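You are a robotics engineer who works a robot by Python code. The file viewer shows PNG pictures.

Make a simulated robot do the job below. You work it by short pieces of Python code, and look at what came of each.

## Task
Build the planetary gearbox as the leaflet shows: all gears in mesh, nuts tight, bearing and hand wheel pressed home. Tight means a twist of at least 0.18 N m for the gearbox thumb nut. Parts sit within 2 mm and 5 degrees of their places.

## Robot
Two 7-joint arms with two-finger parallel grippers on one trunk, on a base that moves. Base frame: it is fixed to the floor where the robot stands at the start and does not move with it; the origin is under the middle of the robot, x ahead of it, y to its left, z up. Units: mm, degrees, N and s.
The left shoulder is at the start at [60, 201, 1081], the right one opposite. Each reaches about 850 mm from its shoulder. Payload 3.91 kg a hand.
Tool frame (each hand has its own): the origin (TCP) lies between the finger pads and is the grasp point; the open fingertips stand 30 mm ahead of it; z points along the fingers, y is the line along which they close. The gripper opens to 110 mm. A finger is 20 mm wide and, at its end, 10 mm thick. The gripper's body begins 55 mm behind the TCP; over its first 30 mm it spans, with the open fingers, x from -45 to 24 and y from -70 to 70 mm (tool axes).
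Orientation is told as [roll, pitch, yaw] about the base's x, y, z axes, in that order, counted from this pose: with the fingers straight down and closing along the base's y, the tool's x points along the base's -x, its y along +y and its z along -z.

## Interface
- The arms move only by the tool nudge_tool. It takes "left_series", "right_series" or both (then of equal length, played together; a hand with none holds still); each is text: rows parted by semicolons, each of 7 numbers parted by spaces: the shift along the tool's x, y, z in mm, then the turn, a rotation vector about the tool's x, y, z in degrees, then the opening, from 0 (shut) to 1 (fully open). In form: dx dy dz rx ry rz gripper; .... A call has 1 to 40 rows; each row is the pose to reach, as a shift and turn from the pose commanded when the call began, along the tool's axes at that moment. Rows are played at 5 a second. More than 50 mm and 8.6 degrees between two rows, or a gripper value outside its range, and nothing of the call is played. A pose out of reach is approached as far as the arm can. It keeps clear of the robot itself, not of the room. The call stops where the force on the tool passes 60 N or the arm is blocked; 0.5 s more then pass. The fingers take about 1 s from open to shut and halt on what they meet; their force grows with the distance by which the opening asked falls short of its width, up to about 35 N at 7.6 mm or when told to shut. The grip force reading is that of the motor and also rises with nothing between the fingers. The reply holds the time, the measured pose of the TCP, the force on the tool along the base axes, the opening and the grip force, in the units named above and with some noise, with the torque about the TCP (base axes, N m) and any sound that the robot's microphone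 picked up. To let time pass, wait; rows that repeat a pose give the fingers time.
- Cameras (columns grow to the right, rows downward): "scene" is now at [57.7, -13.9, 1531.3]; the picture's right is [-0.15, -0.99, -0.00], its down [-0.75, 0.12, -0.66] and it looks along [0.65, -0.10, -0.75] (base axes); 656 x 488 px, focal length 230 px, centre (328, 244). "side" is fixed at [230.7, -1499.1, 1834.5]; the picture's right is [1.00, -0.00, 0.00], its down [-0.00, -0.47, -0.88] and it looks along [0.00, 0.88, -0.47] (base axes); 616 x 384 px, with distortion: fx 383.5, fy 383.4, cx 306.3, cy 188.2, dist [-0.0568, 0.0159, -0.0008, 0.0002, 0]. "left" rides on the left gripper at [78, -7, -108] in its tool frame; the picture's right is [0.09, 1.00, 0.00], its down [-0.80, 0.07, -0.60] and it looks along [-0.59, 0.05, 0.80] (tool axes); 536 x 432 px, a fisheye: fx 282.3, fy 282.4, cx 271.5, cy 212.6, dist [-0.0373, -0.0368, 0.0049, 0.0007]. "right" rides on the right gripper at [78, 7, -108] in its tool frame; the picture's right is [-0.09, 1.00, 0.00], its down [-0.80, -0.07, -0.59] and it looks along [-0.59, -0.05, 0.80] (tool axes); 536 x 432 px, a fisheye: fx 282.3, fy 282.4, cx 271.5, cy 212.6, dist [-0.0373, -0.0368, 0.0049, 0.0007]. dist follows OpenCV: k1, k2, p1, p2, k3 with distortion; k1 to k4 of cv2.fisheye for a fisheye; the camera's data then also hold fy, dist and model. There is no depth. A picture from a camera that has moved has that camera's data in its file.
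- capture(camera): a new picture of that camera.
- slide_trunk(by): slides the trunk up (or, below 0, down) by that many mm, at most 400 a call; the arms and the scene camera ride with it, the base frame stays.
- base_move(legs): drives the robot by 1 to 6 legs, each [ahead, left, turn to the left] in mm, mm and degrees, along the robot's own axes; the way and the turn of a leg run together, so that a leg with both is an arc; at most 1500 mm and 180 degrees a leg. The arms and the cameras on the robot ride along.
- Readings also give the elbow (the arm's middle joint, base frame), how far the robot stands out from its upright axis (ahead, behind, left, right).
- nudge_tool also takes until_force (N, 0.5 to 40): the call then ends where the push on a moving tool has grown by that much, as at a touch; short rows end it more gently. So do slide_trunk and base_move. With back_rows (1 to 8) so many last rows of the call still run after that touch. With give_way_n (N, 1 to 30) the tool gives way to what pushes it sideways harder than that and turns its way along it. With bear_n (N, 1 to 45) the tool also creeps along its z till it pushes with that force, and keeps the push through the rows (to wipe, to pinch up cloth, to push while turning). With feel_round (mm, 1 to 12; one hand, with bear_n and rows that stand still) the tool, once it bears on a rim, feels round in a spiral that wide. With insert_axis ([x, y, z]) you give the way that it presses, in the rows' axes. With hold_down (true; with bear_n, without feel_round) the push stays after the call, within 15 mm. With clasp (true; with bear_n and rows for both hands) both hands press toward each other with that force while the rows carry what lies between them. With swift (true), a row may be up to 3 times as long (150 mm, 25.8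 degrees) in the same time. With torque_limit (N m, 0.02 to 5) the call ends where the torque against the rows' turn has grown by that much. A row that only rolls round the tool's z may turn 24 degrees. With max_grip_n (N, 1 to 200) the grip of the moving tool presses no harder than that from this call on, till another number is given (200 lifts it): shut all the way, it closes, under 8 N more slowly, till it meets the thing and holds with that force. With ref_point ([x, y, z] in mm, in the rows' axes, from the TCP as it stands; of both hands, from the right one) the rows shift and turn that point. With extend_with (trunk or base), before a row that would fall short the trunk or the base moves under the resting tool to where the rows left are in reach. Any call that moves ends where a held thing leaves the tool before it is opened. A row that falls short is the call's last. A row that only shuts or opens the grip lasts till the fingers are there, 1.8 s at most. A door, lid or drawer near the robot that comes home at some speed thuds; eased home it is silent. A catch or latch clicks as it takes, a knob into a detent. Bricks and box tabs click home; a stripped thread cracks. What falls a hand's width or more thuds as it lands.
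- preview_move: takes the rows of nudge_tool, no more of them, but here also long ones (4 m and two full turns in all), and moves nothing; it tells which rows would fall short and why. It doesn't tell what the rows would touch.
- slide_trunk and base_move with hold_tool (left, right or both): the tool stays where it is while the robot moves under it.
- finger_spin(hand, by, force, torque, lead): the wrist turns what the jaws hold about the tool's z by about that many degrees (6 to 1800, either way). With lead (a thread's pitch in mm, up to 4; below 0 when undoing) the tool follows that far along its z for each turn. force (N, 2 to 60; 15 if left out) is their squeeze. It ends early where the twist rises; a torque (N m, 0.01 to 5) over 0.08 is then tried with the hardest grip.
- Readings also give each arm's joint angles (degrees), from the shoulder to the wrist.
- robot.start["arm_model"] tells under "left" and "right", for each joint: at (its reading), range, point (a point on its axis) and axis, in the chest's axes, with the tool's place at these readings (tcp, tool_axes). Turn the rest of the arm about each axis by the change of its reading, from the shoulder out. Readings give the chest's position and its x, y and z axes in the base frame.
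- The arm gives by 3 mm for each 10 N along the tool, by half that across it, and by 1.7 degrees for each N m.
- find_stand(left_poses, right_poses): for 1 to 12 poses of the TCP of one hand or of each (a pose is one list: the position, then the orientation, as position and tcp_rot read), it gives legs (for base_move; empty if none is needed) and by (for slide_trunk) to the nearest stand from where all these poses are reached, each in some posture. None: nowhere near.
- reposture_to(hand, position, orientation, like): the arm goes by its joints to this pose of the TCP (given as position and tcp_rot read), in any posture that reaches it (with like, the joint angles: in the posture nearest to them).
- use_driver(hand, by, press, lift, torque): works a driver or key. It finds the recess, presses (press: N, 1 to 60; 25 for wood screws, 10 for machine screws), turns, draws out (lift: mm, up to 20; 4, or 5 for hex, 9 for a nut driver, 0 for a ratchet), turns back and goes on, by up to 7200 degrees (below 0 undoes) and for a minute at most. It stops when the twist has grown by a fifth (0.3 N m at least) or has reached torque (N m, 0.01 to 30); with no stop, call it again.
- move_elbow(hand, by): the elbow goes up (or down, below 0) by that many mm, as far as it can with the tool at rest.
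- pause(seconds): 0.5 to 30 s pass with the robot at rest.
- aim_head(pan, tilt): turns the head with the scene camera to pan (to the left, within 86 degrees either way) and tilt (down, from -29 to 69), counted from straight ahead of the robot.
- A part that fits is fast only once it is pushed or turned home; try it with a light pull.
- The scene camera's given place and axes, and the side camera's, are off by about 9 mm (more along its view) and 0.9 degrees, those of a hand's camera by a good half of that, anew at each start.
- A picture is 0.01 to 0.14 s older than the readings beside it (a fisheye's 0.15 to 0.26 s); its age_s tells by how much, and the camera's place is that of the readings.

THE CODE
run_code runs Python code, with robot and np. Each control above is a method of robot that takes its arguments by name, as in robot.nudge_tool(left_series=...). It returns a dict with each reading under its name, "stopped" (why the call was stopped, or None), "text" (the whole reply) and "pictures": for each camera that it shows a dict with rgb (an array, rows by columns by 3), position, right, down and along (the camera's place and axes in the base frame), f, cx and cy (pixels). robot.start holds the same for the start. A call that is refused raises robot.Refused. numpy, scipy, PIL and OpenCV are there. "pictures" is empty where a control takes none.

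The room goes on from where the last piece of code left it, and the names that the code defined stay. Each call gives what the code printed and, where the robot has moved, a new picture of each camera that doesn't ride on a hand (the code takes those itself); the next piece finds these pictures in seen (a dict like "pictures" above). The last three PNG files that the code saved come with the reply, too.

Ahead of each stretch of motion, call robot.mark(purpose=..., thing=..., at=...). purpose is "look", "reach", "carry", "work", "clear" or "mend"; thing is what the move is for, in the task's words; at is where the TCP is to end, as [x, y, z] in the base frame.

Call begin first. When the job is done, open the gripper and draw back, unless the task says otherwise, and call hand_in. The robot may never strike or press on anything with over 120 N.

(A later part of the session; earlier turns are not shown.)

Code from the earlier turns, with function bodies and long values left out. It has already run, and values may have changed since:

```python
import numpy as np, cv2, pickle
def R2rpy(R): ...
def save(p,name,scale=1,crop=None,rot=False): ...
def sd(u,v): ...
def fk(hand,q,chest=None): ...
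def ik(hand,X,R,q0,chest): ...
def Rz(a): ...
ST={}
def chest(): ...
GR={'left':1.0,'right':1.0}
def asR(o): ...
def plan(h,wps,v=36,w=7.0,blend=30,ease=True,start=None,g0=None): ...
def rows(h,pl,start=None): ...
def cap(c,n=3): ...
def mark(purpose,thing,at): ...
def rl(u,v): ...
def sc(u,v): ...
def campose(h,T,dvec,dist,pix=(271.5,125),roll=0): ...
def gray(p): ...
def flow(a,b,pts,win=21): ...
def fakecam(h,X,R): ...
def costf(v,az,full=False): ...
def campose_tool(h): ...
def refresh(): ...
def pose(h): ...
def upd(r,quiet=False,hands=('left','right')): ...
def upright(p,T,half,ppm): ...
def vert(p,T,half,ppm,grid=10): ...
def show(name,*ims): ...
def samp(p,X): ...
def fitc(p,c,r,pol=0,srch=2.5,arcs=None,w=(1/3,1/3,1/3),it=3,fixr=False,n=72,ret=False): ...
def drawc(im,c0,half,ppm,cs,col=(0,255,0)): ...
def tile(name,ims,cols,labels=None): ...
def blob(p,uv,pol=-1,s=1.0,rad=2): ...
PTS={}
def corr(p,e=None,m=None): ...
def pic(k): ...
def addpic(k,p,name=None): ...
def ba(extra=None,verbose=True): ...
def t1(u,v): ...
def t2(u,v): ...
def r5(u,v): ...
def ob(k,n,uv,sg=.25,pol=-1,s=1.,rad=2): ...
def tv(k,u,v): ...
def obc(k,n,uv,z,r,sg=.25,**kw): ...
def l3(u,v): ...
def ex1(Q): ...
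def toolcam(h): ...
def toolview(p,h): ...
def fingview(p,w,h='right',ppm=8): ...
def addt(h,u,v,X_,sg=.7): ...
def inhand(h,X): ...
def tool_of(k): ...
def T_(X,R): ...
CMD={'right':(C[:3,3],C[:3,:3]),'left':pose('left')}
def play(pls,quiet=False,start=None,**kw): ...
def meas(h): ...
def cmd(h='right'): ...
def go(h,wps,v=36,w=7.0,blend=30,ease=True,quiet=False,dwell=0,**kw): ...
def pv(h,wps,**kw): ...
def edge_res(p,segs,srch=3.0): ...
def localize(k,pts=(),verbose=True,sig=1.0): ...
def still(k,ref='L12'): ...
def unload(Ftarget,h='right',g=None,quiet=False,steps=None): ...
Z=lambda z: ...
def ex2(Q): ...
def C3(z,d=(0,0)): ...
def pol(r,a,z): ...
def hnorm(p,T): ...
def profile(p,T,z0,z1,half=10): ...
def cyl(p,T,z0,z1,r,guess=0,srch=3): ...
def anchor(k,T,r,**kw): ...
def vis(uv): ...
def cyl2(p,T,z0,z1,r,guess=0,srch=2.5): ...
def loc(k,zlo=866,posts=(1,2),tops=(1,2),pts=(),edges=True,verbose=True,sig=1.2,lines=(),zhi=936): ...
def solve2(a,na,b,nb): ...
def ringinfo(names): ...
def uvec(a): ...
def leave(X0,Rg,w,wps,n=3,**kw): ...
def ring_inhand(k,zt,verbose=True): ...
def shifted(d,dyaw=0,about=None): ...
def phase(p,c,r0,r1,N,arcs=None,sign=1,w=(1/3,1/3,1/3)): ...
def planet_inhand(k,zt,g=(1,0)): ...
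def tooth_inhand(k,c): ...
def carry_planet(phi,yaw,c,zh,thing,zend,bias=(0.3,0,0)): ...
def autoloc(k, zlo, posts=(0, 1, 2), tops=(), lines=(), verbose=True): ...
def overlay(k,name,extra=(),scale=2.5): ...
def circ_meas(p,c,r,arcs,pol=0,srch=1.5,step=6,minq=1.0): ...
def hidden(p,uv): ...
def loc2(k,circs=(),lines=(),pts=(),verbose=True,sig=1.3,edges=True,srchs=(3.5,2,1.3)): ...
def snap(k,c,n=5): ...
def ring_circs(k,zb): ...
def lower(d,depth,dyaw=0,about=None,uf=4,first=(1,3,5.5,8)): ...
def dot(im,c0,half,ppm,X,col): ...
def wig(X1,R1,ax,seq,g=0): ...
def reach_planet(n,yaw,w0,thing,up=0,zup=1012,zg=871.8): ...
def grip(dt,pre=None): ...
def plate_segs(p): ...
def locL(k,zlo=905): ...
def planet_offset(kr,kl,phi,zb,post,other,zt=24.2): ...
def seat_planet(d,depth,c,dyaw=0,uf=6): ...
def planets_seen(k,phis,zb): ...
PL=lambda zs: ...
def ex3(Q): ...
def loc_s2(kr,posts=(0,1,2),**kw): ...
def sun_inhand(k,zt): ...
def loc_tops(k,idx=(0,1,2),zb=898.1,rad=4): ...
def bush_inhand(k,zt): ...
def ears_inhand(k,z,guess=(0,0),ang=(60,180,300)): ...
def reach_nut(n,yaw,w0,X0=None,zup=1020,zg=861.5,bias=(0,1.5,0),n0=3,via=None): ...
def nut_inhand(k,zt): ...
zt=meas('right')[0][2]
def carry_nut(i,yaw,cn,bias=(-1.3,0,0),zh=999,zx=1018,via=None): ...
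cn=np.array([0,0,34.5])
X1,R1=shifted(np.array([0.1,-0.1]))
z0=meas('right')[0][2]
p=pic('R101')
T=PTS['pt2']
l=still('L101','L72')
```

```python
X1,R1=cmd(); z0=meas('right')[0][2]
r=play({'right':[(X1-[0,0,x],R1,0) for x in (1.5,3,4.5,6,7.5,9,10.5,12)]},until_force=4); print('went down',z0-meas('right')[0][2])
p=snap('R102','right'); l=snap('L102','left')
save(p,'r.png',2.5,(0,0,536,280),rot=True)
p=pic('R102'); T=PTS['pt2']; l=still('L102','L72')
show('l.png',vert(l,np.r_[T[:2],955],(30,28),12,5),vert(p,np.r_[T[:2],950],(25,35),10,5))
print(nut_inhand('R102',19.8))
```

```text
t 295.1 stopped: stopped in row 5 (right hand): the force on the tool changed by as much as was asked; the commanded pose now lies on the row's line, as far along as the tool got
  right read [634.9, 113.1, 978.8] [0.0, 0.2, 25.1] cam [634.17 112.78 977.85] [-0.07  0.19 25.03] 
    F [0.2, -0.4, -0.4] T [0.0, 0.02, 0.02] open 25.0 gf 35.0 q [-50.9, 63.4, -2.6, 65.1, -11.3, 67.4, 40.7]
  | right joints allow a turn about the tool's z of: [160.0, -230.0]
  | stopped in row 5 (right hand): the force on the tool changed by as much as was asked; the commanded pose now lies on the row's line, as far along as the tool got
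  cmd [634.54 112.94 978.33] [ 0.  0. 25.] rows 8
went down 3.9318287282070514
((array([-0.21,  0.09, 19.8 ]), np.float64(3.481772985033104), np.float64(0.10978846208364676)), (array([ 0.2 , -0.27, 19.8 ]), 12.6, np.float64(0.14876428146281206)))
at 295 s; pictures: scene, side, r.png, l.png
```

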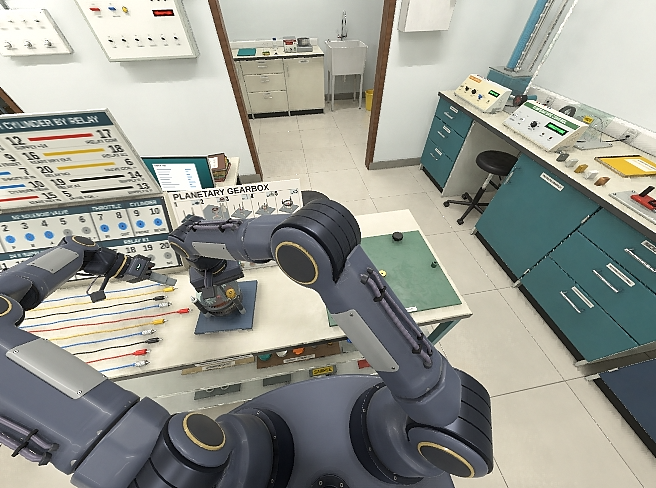

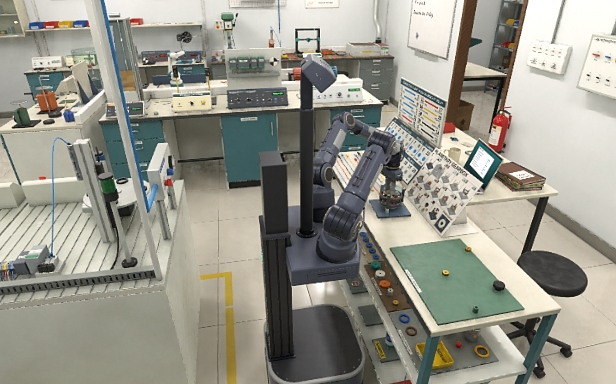

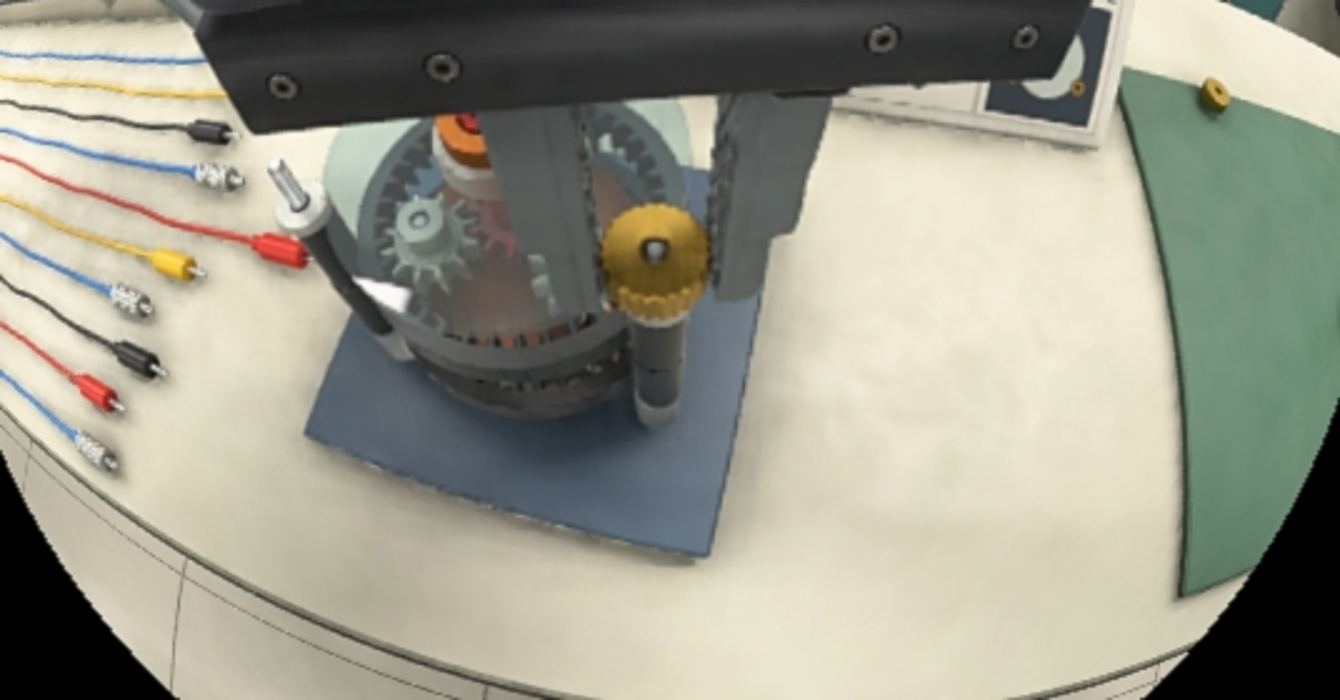

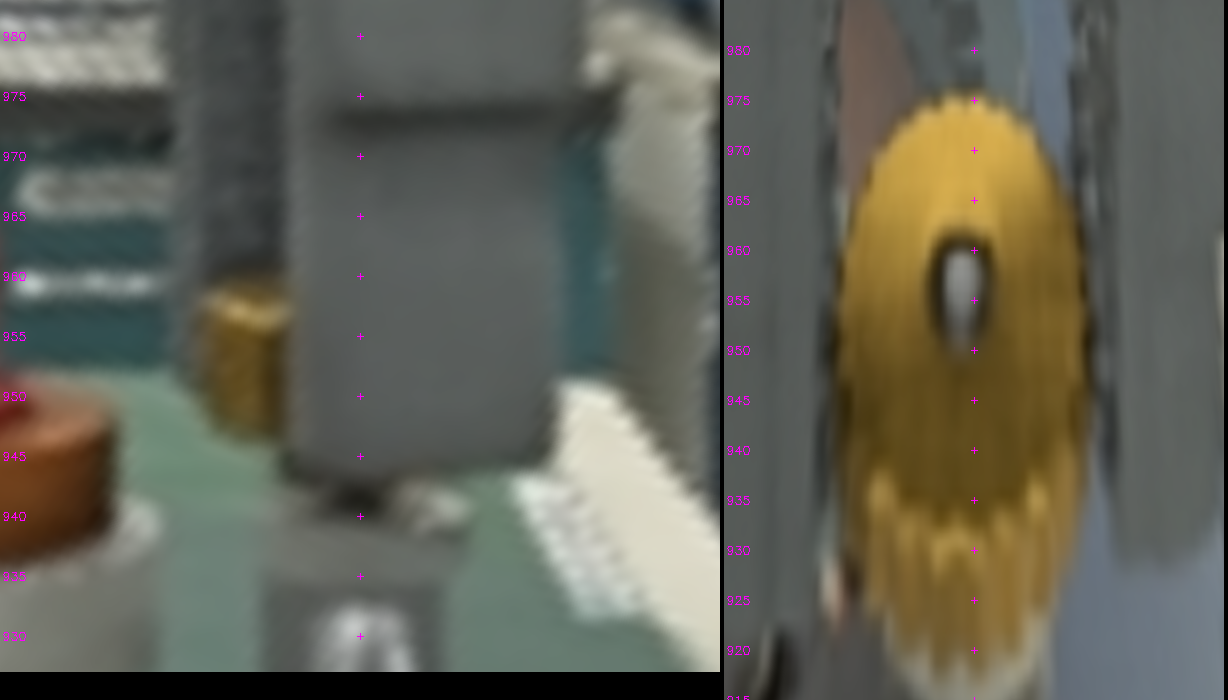

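```python
mark('work','thumb nut',meas('right')[0]-[0,0,3.3])
r=robot.finger_spin(hand='right',by=1800,force=15,torque=0.3,lead=1.0)
print(r['text']); upd(r,True); GR['right']=ST['right_opening']/110; CMD['right']=meas('right')
print(cmd()[0],R2rpy(cmd()[1]))
p=snap('R103','right'); l=snap('L103','left')
save(p,'r.png',2.5,(0,0,536,280),rot=True)
p=pic('R103'); T=PTS['pt2']; l=still('L103','L72')
show('l.png',vert(l,np.r_[T[:2],955],(30,28),12,5),vert(p,np.r_[T[:2],950],(25,35),10,5))
```

```text
time_s: 354.4
left_position: [690.8, 343.8, 925.8]
left_tcp_rot: [-33.0, -13.1, -4.1]
left_force: [0.5, 0.0, -0.5]
left_mean force: [-0.05, 0.33, -0.15]
left_torque: [-0.02, 0.0, 0.0]
left_opening: 0.0
left_grasp_force: 27.2
left_joint angles: [44.2, 47.8, 17.8, 62.3, 1.2, 76.9, -50.8]
left_elbow: [422.0, 312.2, 1232.8]
right_position: [634.3, 111.4, 974.6]
right_tcp_rot: [-0.8, 0.2, -115.1]
right_force: [0.7, -0.6, 0.3]
right_mean force: [0.28, -0.32, -0.26]
right_torque: [-0.03, 0.01, -0.02]
right_opening: 39.1
right_grasp_force: 0.0
right_joint angles: [-65.9, 67.7, -33.0, 65.9, 19.2, 67.5, 163.3]
right_elbow: [443.4, -112.9, 1298.3]
trunk travel left (down, up): [-525.0, 65.0]
robot x, y, heading: [265.3, -166.4, 10.2]
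stands out: [559.0, 287.0, 605.0, 294.0]
chest position: [264.3, -164.0, 1080.5]
chest axes: [[0.9833, 0.1817, -0.002], [-0.1817, 0.9833, -0.002], [0.0016, 0.0024, 1.0]]
head pan, tilt: [-8.8, 48.9]
fingers rolled: 1040.0
strokes: 7
[633.37 111.55 974.76] [  -0.85    0.14 -115.04]
at 354 s; pictures: scene, side, r.png, l.png
```

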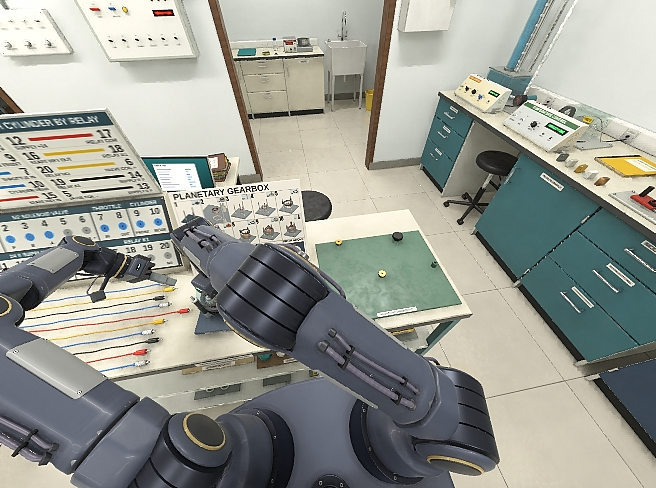

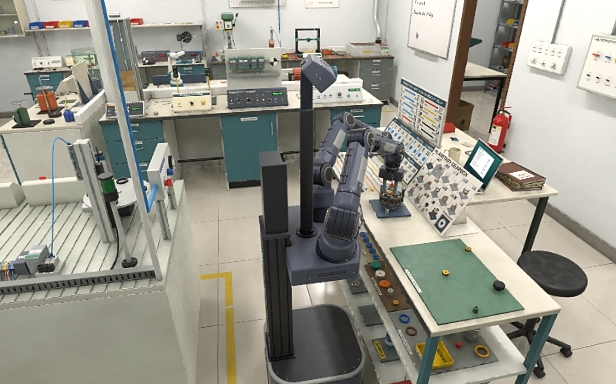

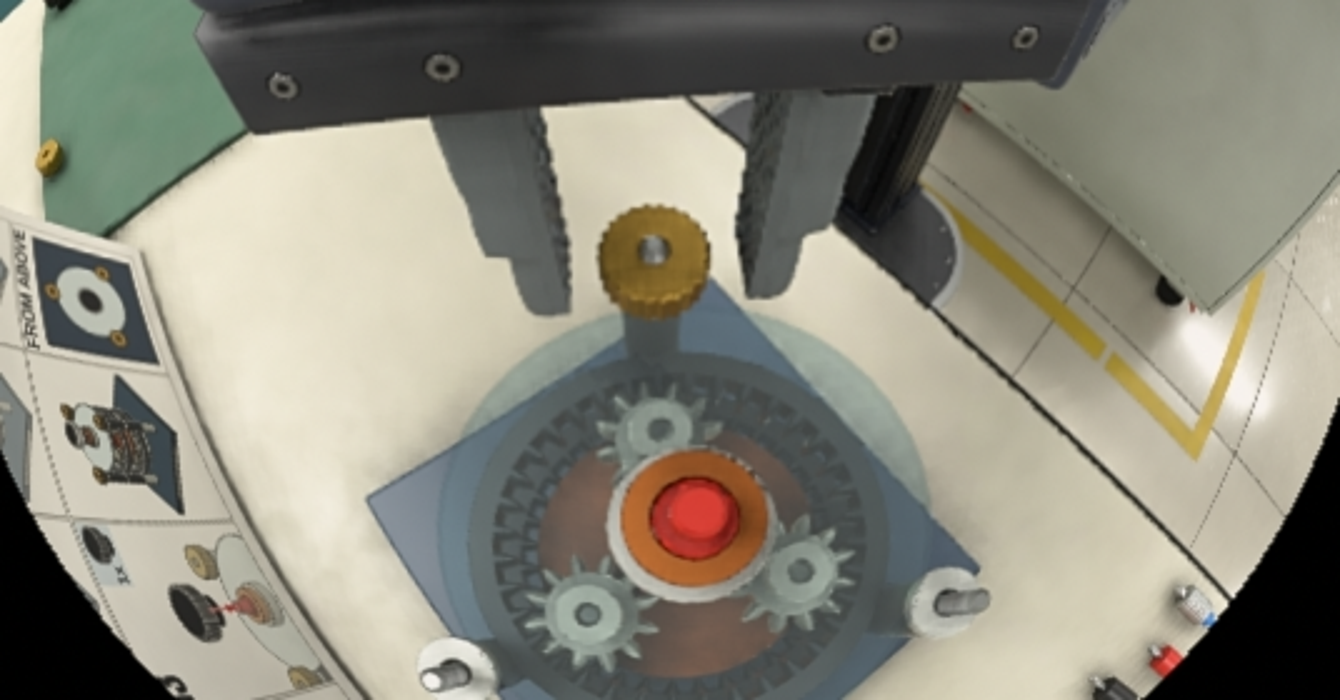

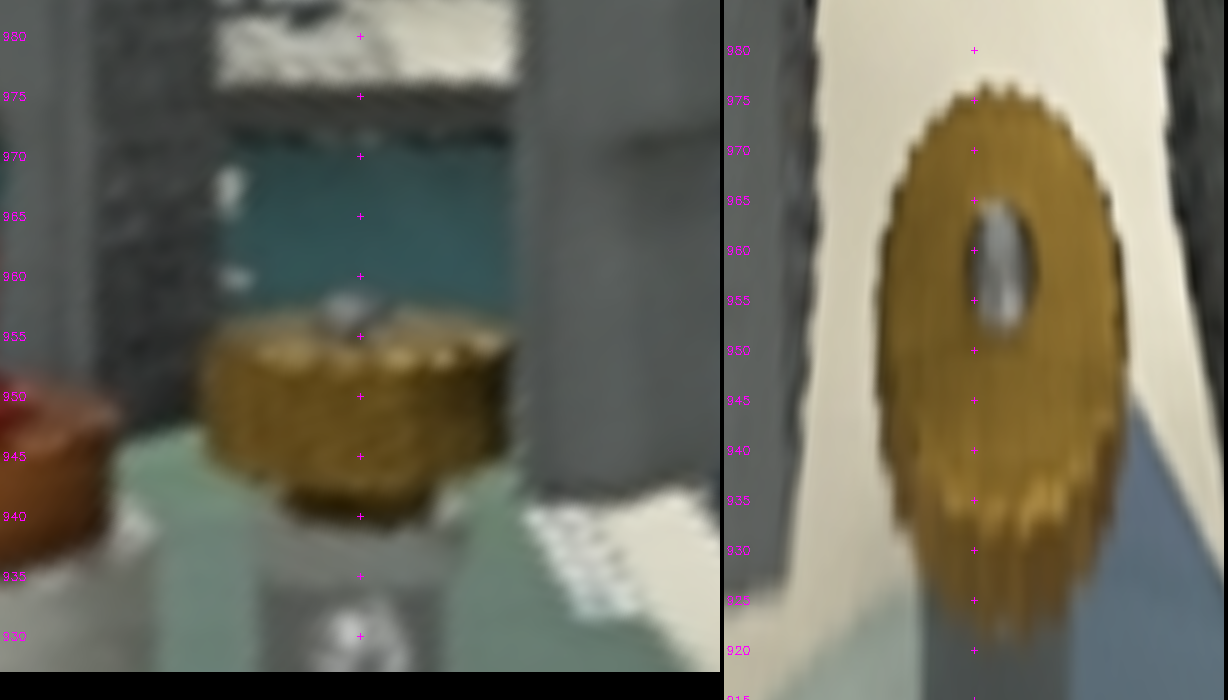

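```python
print({k:v for k,v in r.items() if k not in('text','pictures') and not k.startswith('left')})
print(repr(r['text'][-400:]))
```

```text
{'stopped': None, 'time_s': 354.4, 'right_position': [634.3, 111.4, 974.6], 'right_tcp_rot': [-0.8, 0.2, -115.1], 'right_force': [0.7, -0.6, 0.3], 'right_mean force': [0.28, -0.32, -0.26], 'right_torque': [-0.03, 0.01, -0.02], 'right_opening': 39.1, 'right_grasp_force': 0.0, 'right_joint angles': [-65.9, 67.7, -33.0, 65.9, 19.2, 67.5, 163.3], 'right_elbow': [443.4, -112.9, 1298.3], 'trunk travel left (down, up)': [-525.0, 65.0], 'robot x, y, heading': [265.3, -166.4, 10.2], 'stands out': [559.0, 287.0, 605.0, 294.0], 'chest position': [264.3, -164.0, 1080.5], 'chest axes': [[0.9833, 0.1817, -0.002], [-0.1817, 0.9833, -0.002], [0.0016, 0.0024, 1.0]], 'head pan, tilt': [-8.8, 48.9], 'fingers rolled': 1040.0, 'strokes': 7}
'5.9, 67.7, -33.0, 65.9, 19.2, 67.5, 163.3]\nright_elbow: [443.4, -112.9, 1298.3]\ntrunk travel left (down, up): [-525.0, 65.0]\nrobot x, y, heading: [265.3, -166.4, 10.2]\nstands out: [559.0, 287.0, 605.0, 294.0]\nchest position: [264.3, -164.0, 1080.5]\nchest axes: [[0.9833, 0.1817, -0.002], [-0.1817, 0.9833, -0.002], [0.0016, 0.0024, 1.0]]\nhead pan, tilt: [-8.8, 48.9]\nfingers rolled: 1040.0\nstrokes: 7'
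at 354 s; pictures: none, as the robot has not moved
```

```python
def spin(by=720,tq=0.3):
    r=robot.finger_spin(hand='right',by=by,force=15,torque=tq,lead=1.0)
    upd(r,True); GR['right']=ST['right_opening']/110; CMD['right']=meas('right')
    print({k:v for k,v in r.items() if k not in('text','pictures') and not k.startswith(('left','chest','head','stands','trunk','robot'))}); print(r['text'].split('head pan')[1])
    return r
mark('work','thumb nut',meas('right')[0]-[0,0,.3])
r=spin()
p=snap('R104','right'); l=snap('L104','left')
save(p,'r.png',2.5,(0,0,536,280),rot=True)
p=pic('R104'); T=PTS['pt2']; l=still('L104','L72')
show('l.png',vert(l,np.r_[T[:2],955],(30,28),12,5),vert(p,np.r_[T[:2],950],(25,35),10,5))
```

```text
{'stopped': 'the twist at the wrist rose to the torque asked for', 'time_s': 388.7, 'right_position': [634.0, 111.2, 975.0], 'right_tcp_rot': [0.3, 0.7, -34.7], 'right_force': [-0.5, -0.2, 0.4], 'right_mean force': [0.2, -0.28, 0.21], 'right_torque': [-0.03, -0.01, 0.0], 'right_opening': 39.5, 'right_grasp_force': 0.1, 'right_joint angles': [-57.7, 64.2, -16.0, 65.8, 2.0, 65.9, 92.8], 'right_elbow': [486.0, -136.1, 1307.0], 'fingers rolled': 271.0, 'strokes': 4}
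, tilt: [-8.8, 48.9]
fingers rolled: 271.0
strokes: 4
stopped: the twist at the wrist rose to the torque asked for
at 389 s; pictures: scene, side, r.png, l.png
```

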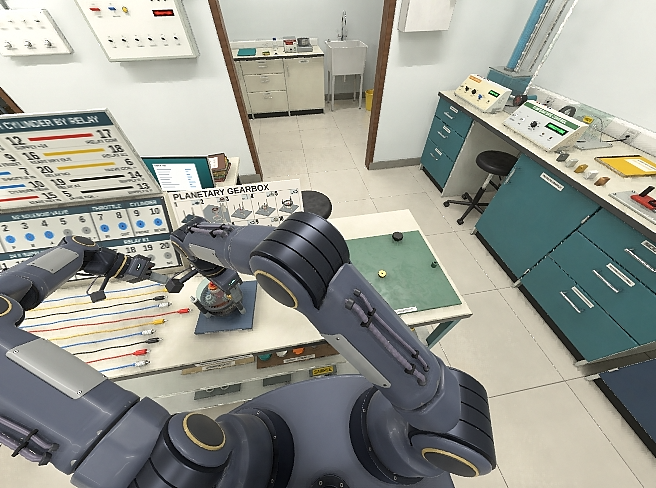

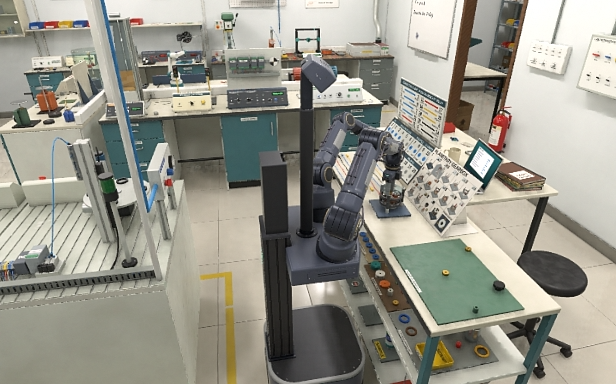

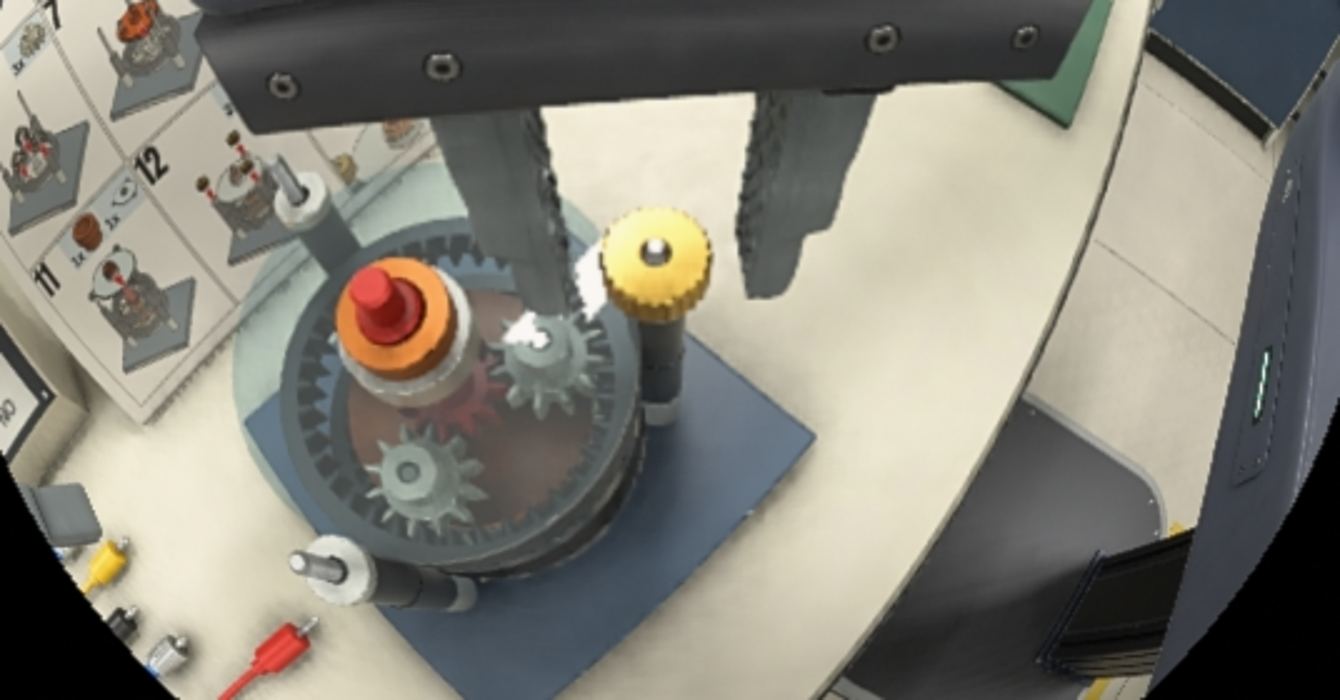

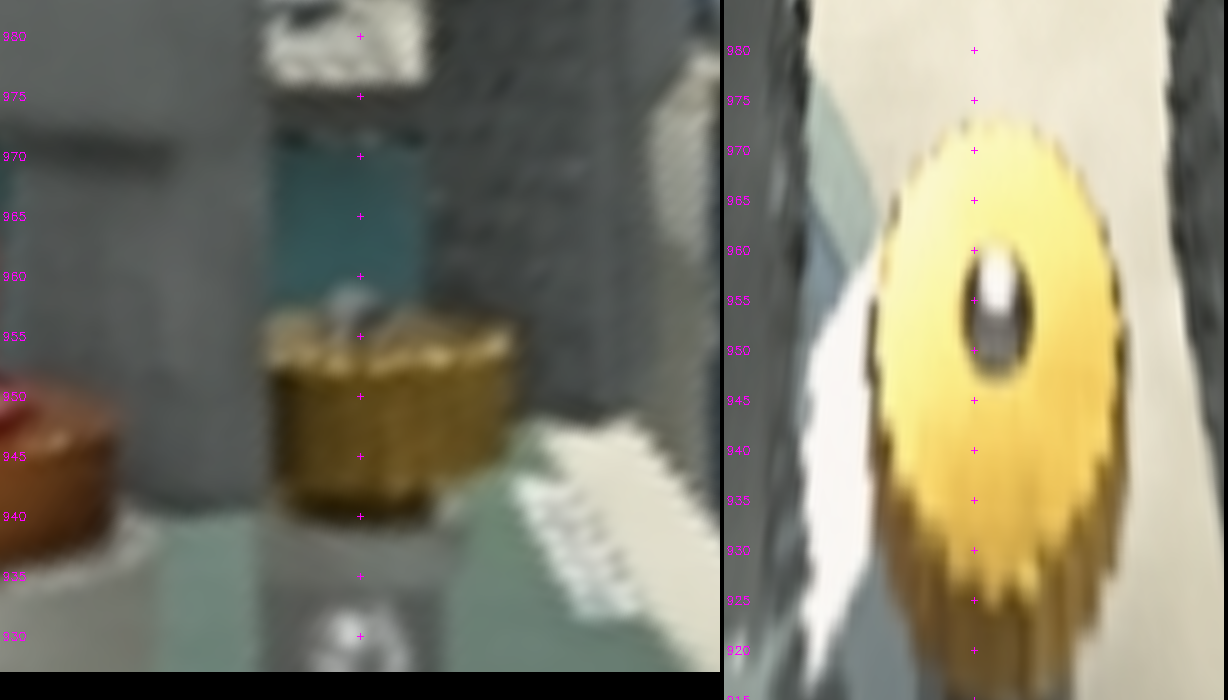

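```python
XL,RL=meas('left')
pts=[XL+RL@np.array([x,y,z]) for x in(-45,24) for y in(-70,70) for z in(-55,-130)]+[XL+RL@np.array([x,y,z]) for x in(-50,50) for y in(-50,50) for z in(-150,-250)]+[XL+RL@np.array([x,y,-108]) for x in (60,105) for y in(-35,25)]+[XL+RL@np.array([x,y,z]) for x in(-10,10) for y in(-17,17) for z in(30,-55)]
pts=np.array(pts)
for i in (1,0):
    dd=np.linalg.norm(pts[:,:2]-PTS['pt%d'%i][:2],axis=1); j=np.argsort(dd)[:5]; print(i,[(round(dd[a]),round(pts[a,2])) for a in j], 'above 1010:',dd[pts[:,2]>1010].min())
CMD['right']=meas('right')
r=reach_nut('nut2',10,ST['right_opening'],n0=0,bias=(0,0.8,0),zg=862)
p=snap('R105','right'); l=snap('L105','left')
save(p,'r.png',2.5,(0,0,536,280),rot=True)
zt=meas('right')[0][2]; print(zt,nut_inhand('R105',zt-841.45))
l=still('L105','L72'); show('l.png',vert(l,C3(940),(85,45),7))
```

```text
1 [(104, 1004), (113, 909), (124, 914), (132, 1019), (141, 891)] above 1010: 132.4537046469744
0 [(138, 914), (138, 1019), (143, 909), (161, 1004), (165, 896)] above 1010: 138.0813588922172
t 392.8 stopped: None
  right read [781.7, -342.2, 862.3] [0.1, -0.1, 10.0] cam [ 782.12 -342.68  861.91] [-0.05 -0.15 10.09] 
    F [0.0, 0.1, 0.2] T [0.01, 0.01, 0.03] open 41.5 gf 0.2 q [-2.5, 42.7, -16.0, 99.2, -14.8, 36.6, 3.0]
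  | left_mean force: [-0.02, 0.08, -0.03]
  | right_mean force: [-0.12, -0.36, -0.06]
  | right joints allow a turn about the tool's z of: [230.0, -210.0]
  cmd [ 782.6  -342.75  862.  ] [ 0.  0. 10.] rows 19
862.106113891664 ((array([ 1.33, -2.67, 20.66]), np.float64(3.524117010399852), np.float64(0.12102512280962174)), (array([ 1.74, -2.83, 20.66]), 12.6, np.float64(0.15715536851522252)))
at 393 s; pictures: scene, side, r.png, l.png
```

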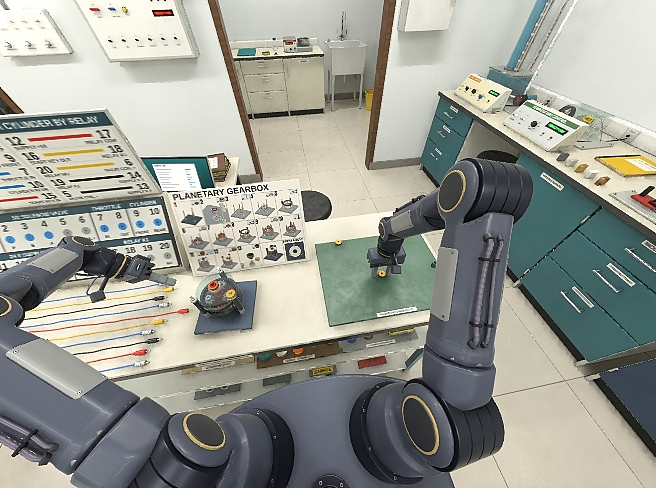

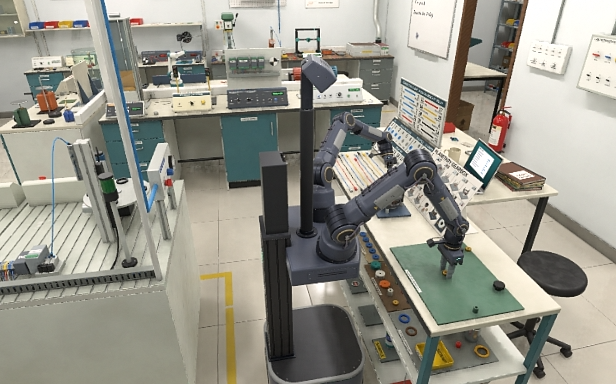

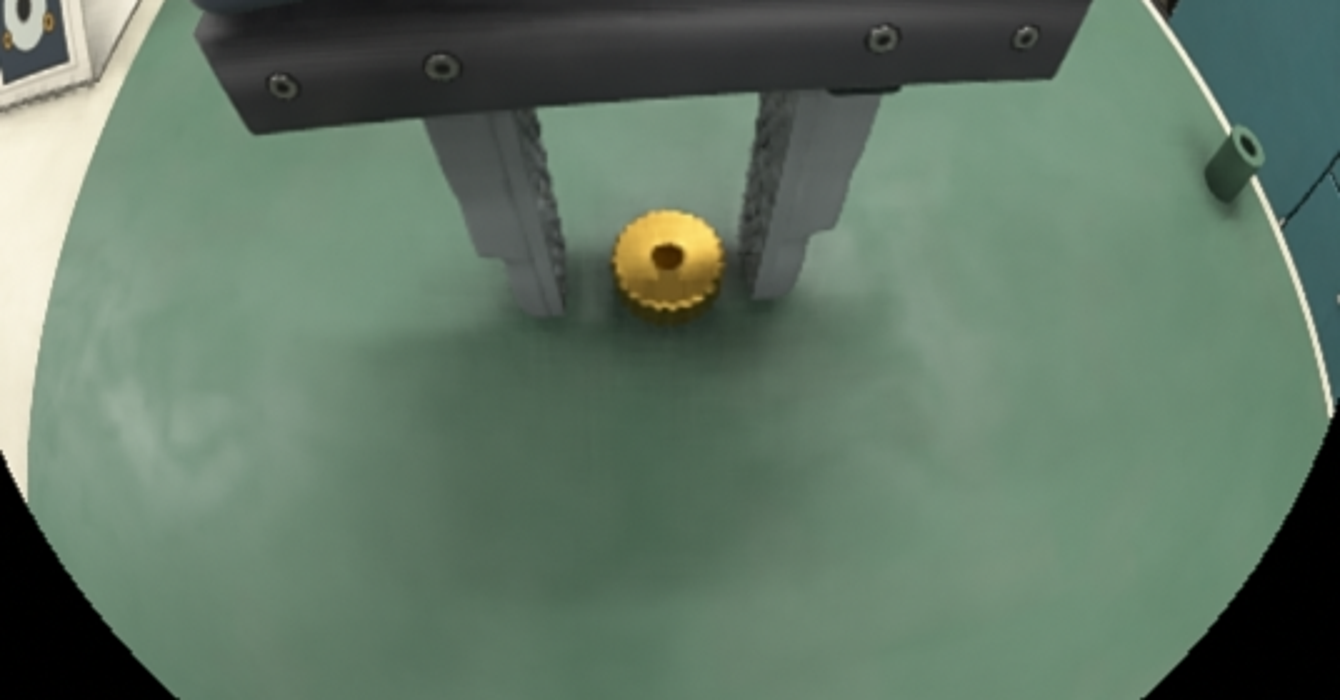

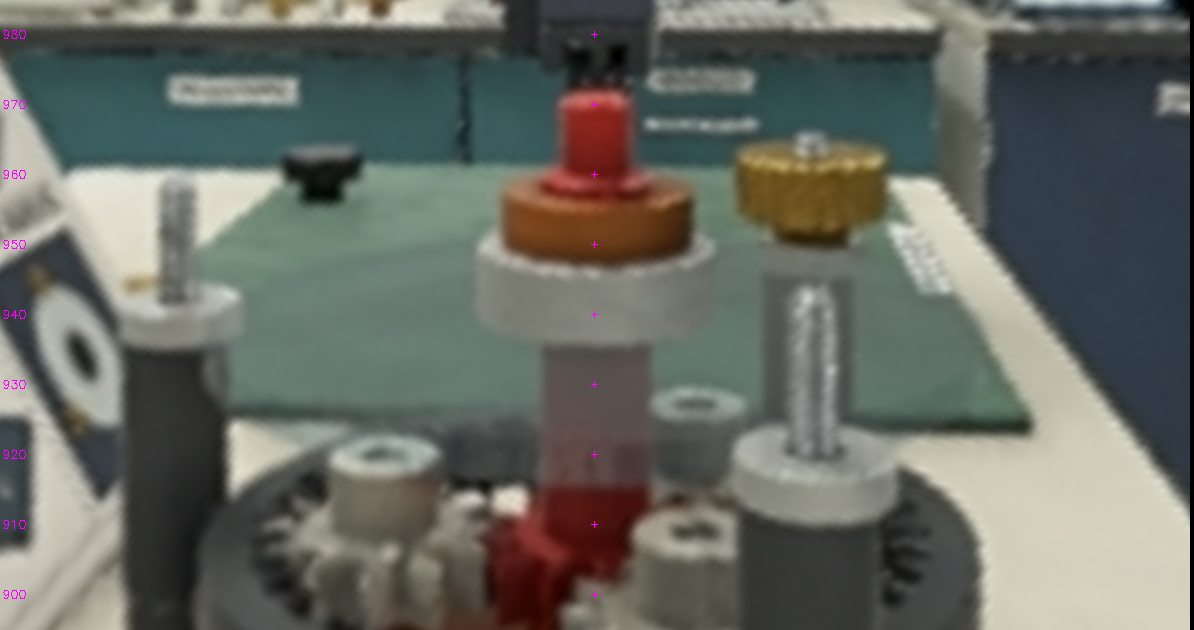

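```python
r=grip([1.5,-2.7,0.6])
p=snap('R106','right')
save(p,'r.png',2.5,(0,0,536,280),rot=True)
zt=meas('right')[0][2]; print(zt,nut_inhand('R106',zt-841.45))
```

```text
t 393.9 stopped: None
  right read [782.0, -343.5, 861.9] [0.1, 0.0, 10.0] cam [ 781.94 -345.07  861.95] [-0.08 -0.1  10.  ] 
    F [0.7, 1.0, 1.0] T [0.01, -0.03, 0.0] open 24.7 gf 35.0 q [-2.1, 42.7, -16.1, 99.2, -14.8, 36.6, 2.7]
  | left_mean force: [0.0, 0.41, 0.34]
  | right_mean force: [0.5, 0.52, 0.79]
  | right joints allow a turn about the tool's z of: [230.0, -210.0]
  cmd [ 781.59 -345.67  861.4 ] [ 0.  0. 10.] rows 3
861.922851140702 ((array([ 0.42,  0.04, 20.47]), np.float64(3.484842716824187), np.float64(0.1453555938313419)), (array([ 0.82, -0.05, 20.47]), 12.6, np.float64(0.1352810614115061)))
at 394 s; pictures: scene, side, r.png
```

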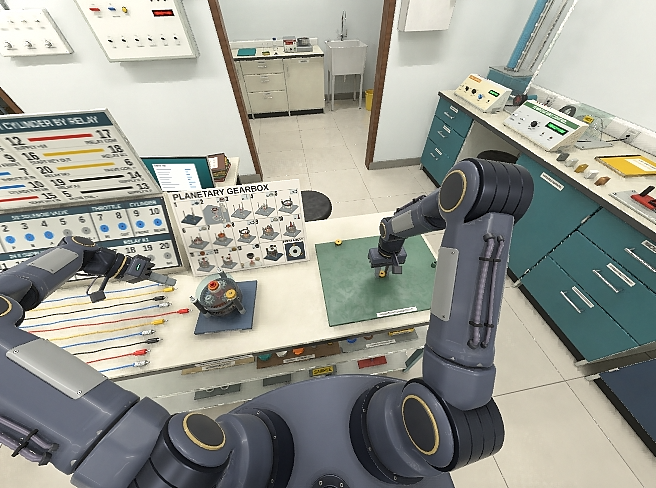

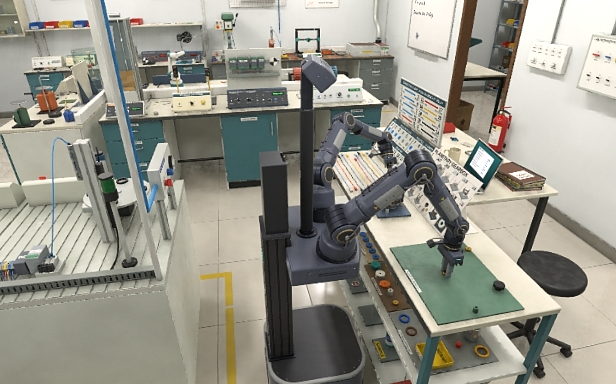

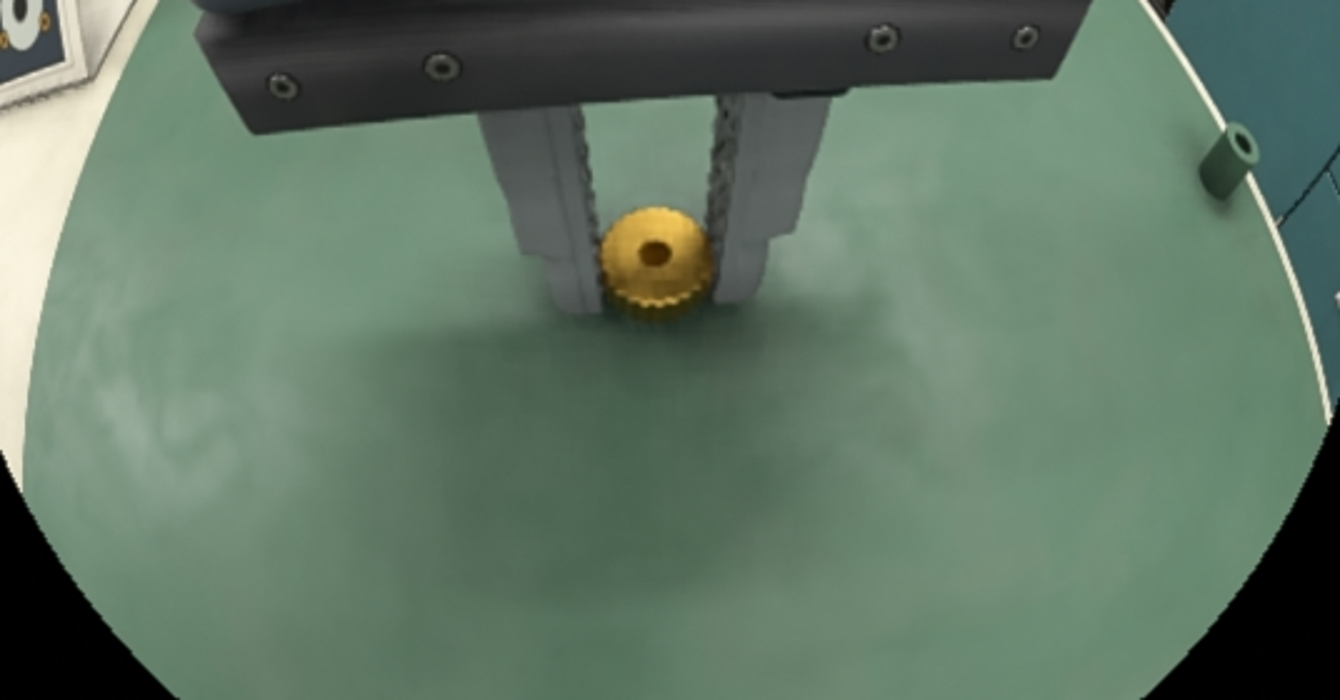

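```python
cn=np.array([0.55,0,35.2])
r=carry_nut(1,45,cn,bias=(-1.2,0.3,0),zh=999.5,zx=1019)
p=snap('R107','right'); l=snap('L107','left')
save(p,'r.png',2.5,(0,0,536,280),rot=True)
p=pic('R107'); T=PTS['pt1']; l=still('L107','L72')
show('l.png',vert(l,np.r_[T[:2],962],(30,28),12,5),vert(p,np.r_[T[:2],950],(25,35),10,5))
print(nut_inhand('R107',20.5),hnorm(p,T)[0],hnorm(l,T)[0])
```

```text
t 399.4 stopped: None
  right read [623.0, 218.1, 1000.3] [0.0, -0.2, 44.6] cam [623.81 217.88 999.65] [-0.15 -0.31 44.78] 
    F [-0.3, -0.6, 0.0] T [0.04, 0.01, 0.0] open 24.7 gf 35.1 q [-55.1, 84.2, 1.8, 22.8, -13.1, 89.4, 23.2]
  | left_mean force: [-0.01, 0.04, -0.13]
  | right_mean force: [-0.11, -0.04, -0.7]
  | right joints allow a turn about the tool's z of: [150.0, -200.0]
  cmd [621.93 218.92 999.5 ] [ 0.  0. 45.] rows 23
((array([ 0.13, -0.09, 20.5 ]), np.float64(3.5917159216105365), np.float64(0.10404007398621902)), (array([ 0.89,  0.01, 20.5 ]), 12.6, np.float64(0.13655062910659055))) [ 0.66 -0.75  0.  ] [-0.99 -0.12  0.  ]
at 399 s; pictures: scene, side, r.png, l.png
```

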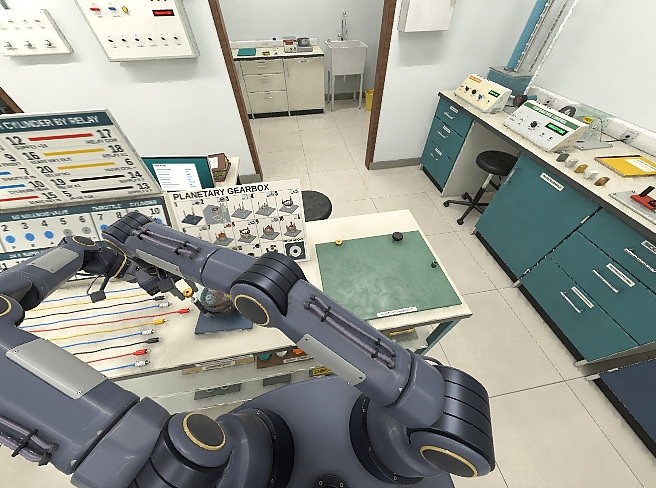

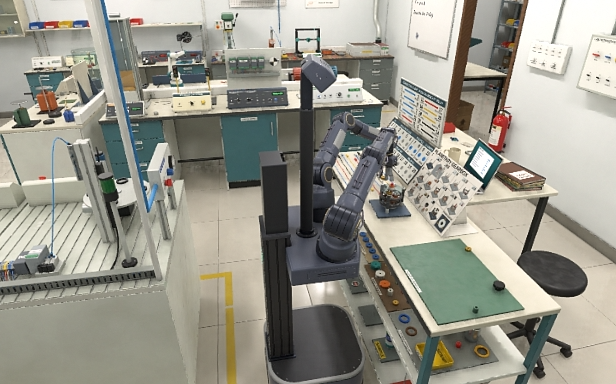

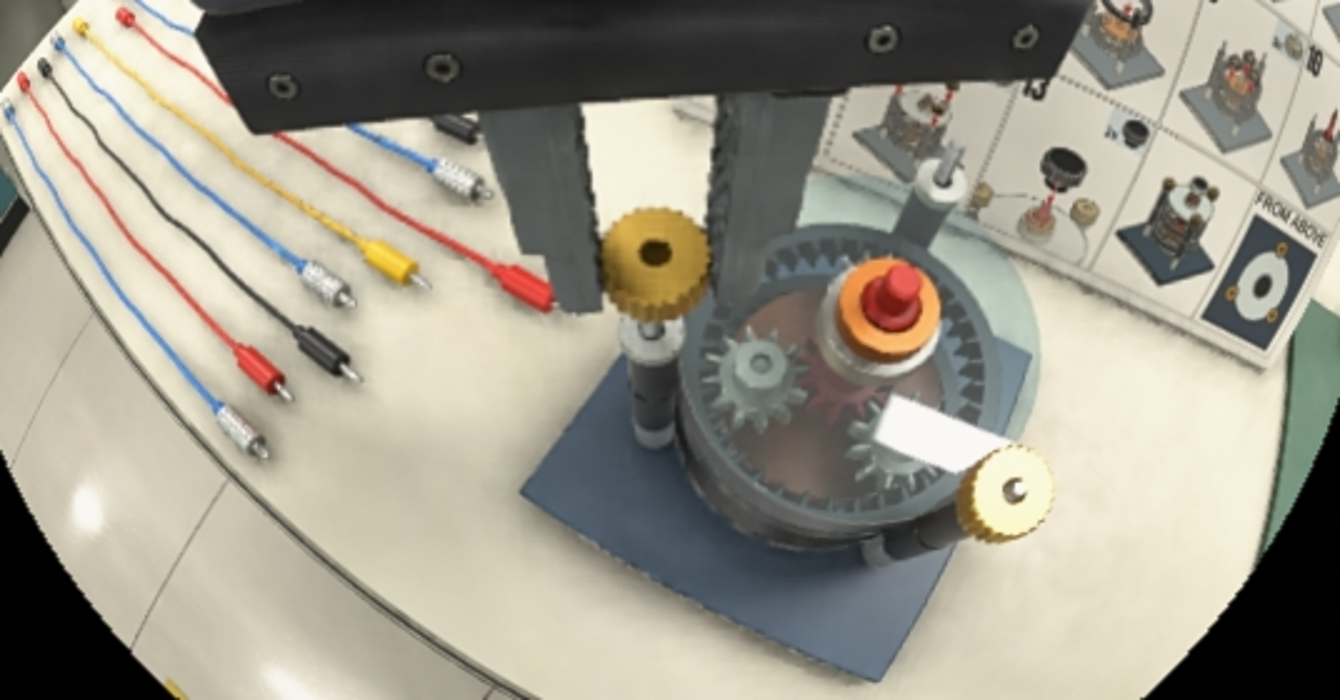

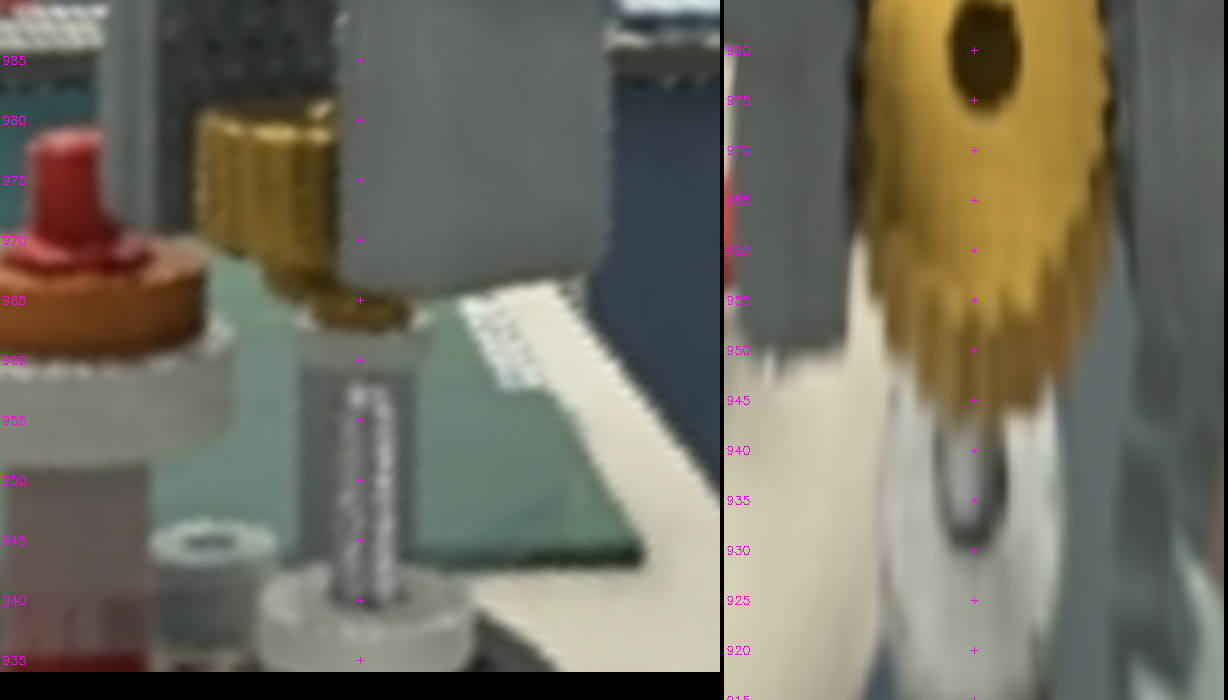

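```python
def nut_down(d,k,i):
    X1,R1=shifted(np.array(d)); z0=meas('right')[0][2]
    r=play({'right':[(X1-[0,0,x],R1,0) for x in (1,3,5.5,8,11,14.5,17.5,19.5,21,22.5,24,25.5,27)]},until_force=4); print('went down',z0-meas('right')[0][2])
    p=snap('R%d'%k,'right'); l=snap('L%d'%k,'left')
    save(p,'r.png',2.5,(0,0,536,280),rot=True); nut_views(k,i)
def nut_views(k,i):
    p=pic('R%d'%k); T=PTS['pt%d'%i]; l=still('L%d'%k,'L72')
    show('l.png',vert(l,np.r_[T[:2],955],(30,28),12,5),vert(p,np.r_[T[:2],950],(25,35),10,5))
nut_down([-1.5,0.55],108,1); print(nut_inhand('R108',20.5))
```

```text
t 402.2 stopped: stopped in row 12 (right hand): the force on the tool changed by as much as was asked; the commanded pose now lies on the row's line, as far along as the tool got
  right read [621.7, 220.1, 976.9] [0.1, -0.3, 45.1] cam [622.04 219.35 977.12] [-0.16 -0.29 45.07] 
    F [-0.7, 1.2, -0.9] T [0.05, 0.02, 0.04] open 24.7 gf 34.6 q [-54.7, 84.9, 1.8, 25.6, -13.2, 85.9, 23.3]
  | right joints allow a turn about the tool's z of: [150.0, -200.0]
  | stopped in row 12 (right hand): the force on the tool changed by as much as was asked; the commanded pose now lies on the row's line, as far along as the tool got
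  cmd [621.87 219.72 977.01] [ 0.  0. 45.] rows 13
went down 22.96467865303339
((array([ 0.12, -0.01, 20.5 ]), np.float64(3.5578450489384252), np.float64(0.10445457252464362)), (array([ 0.95,  0.21, 20.5 ]), 12.6, np.float64(0.17707213632500127)))
at 402 s; pictures: scene, side, r.png, l.png
```

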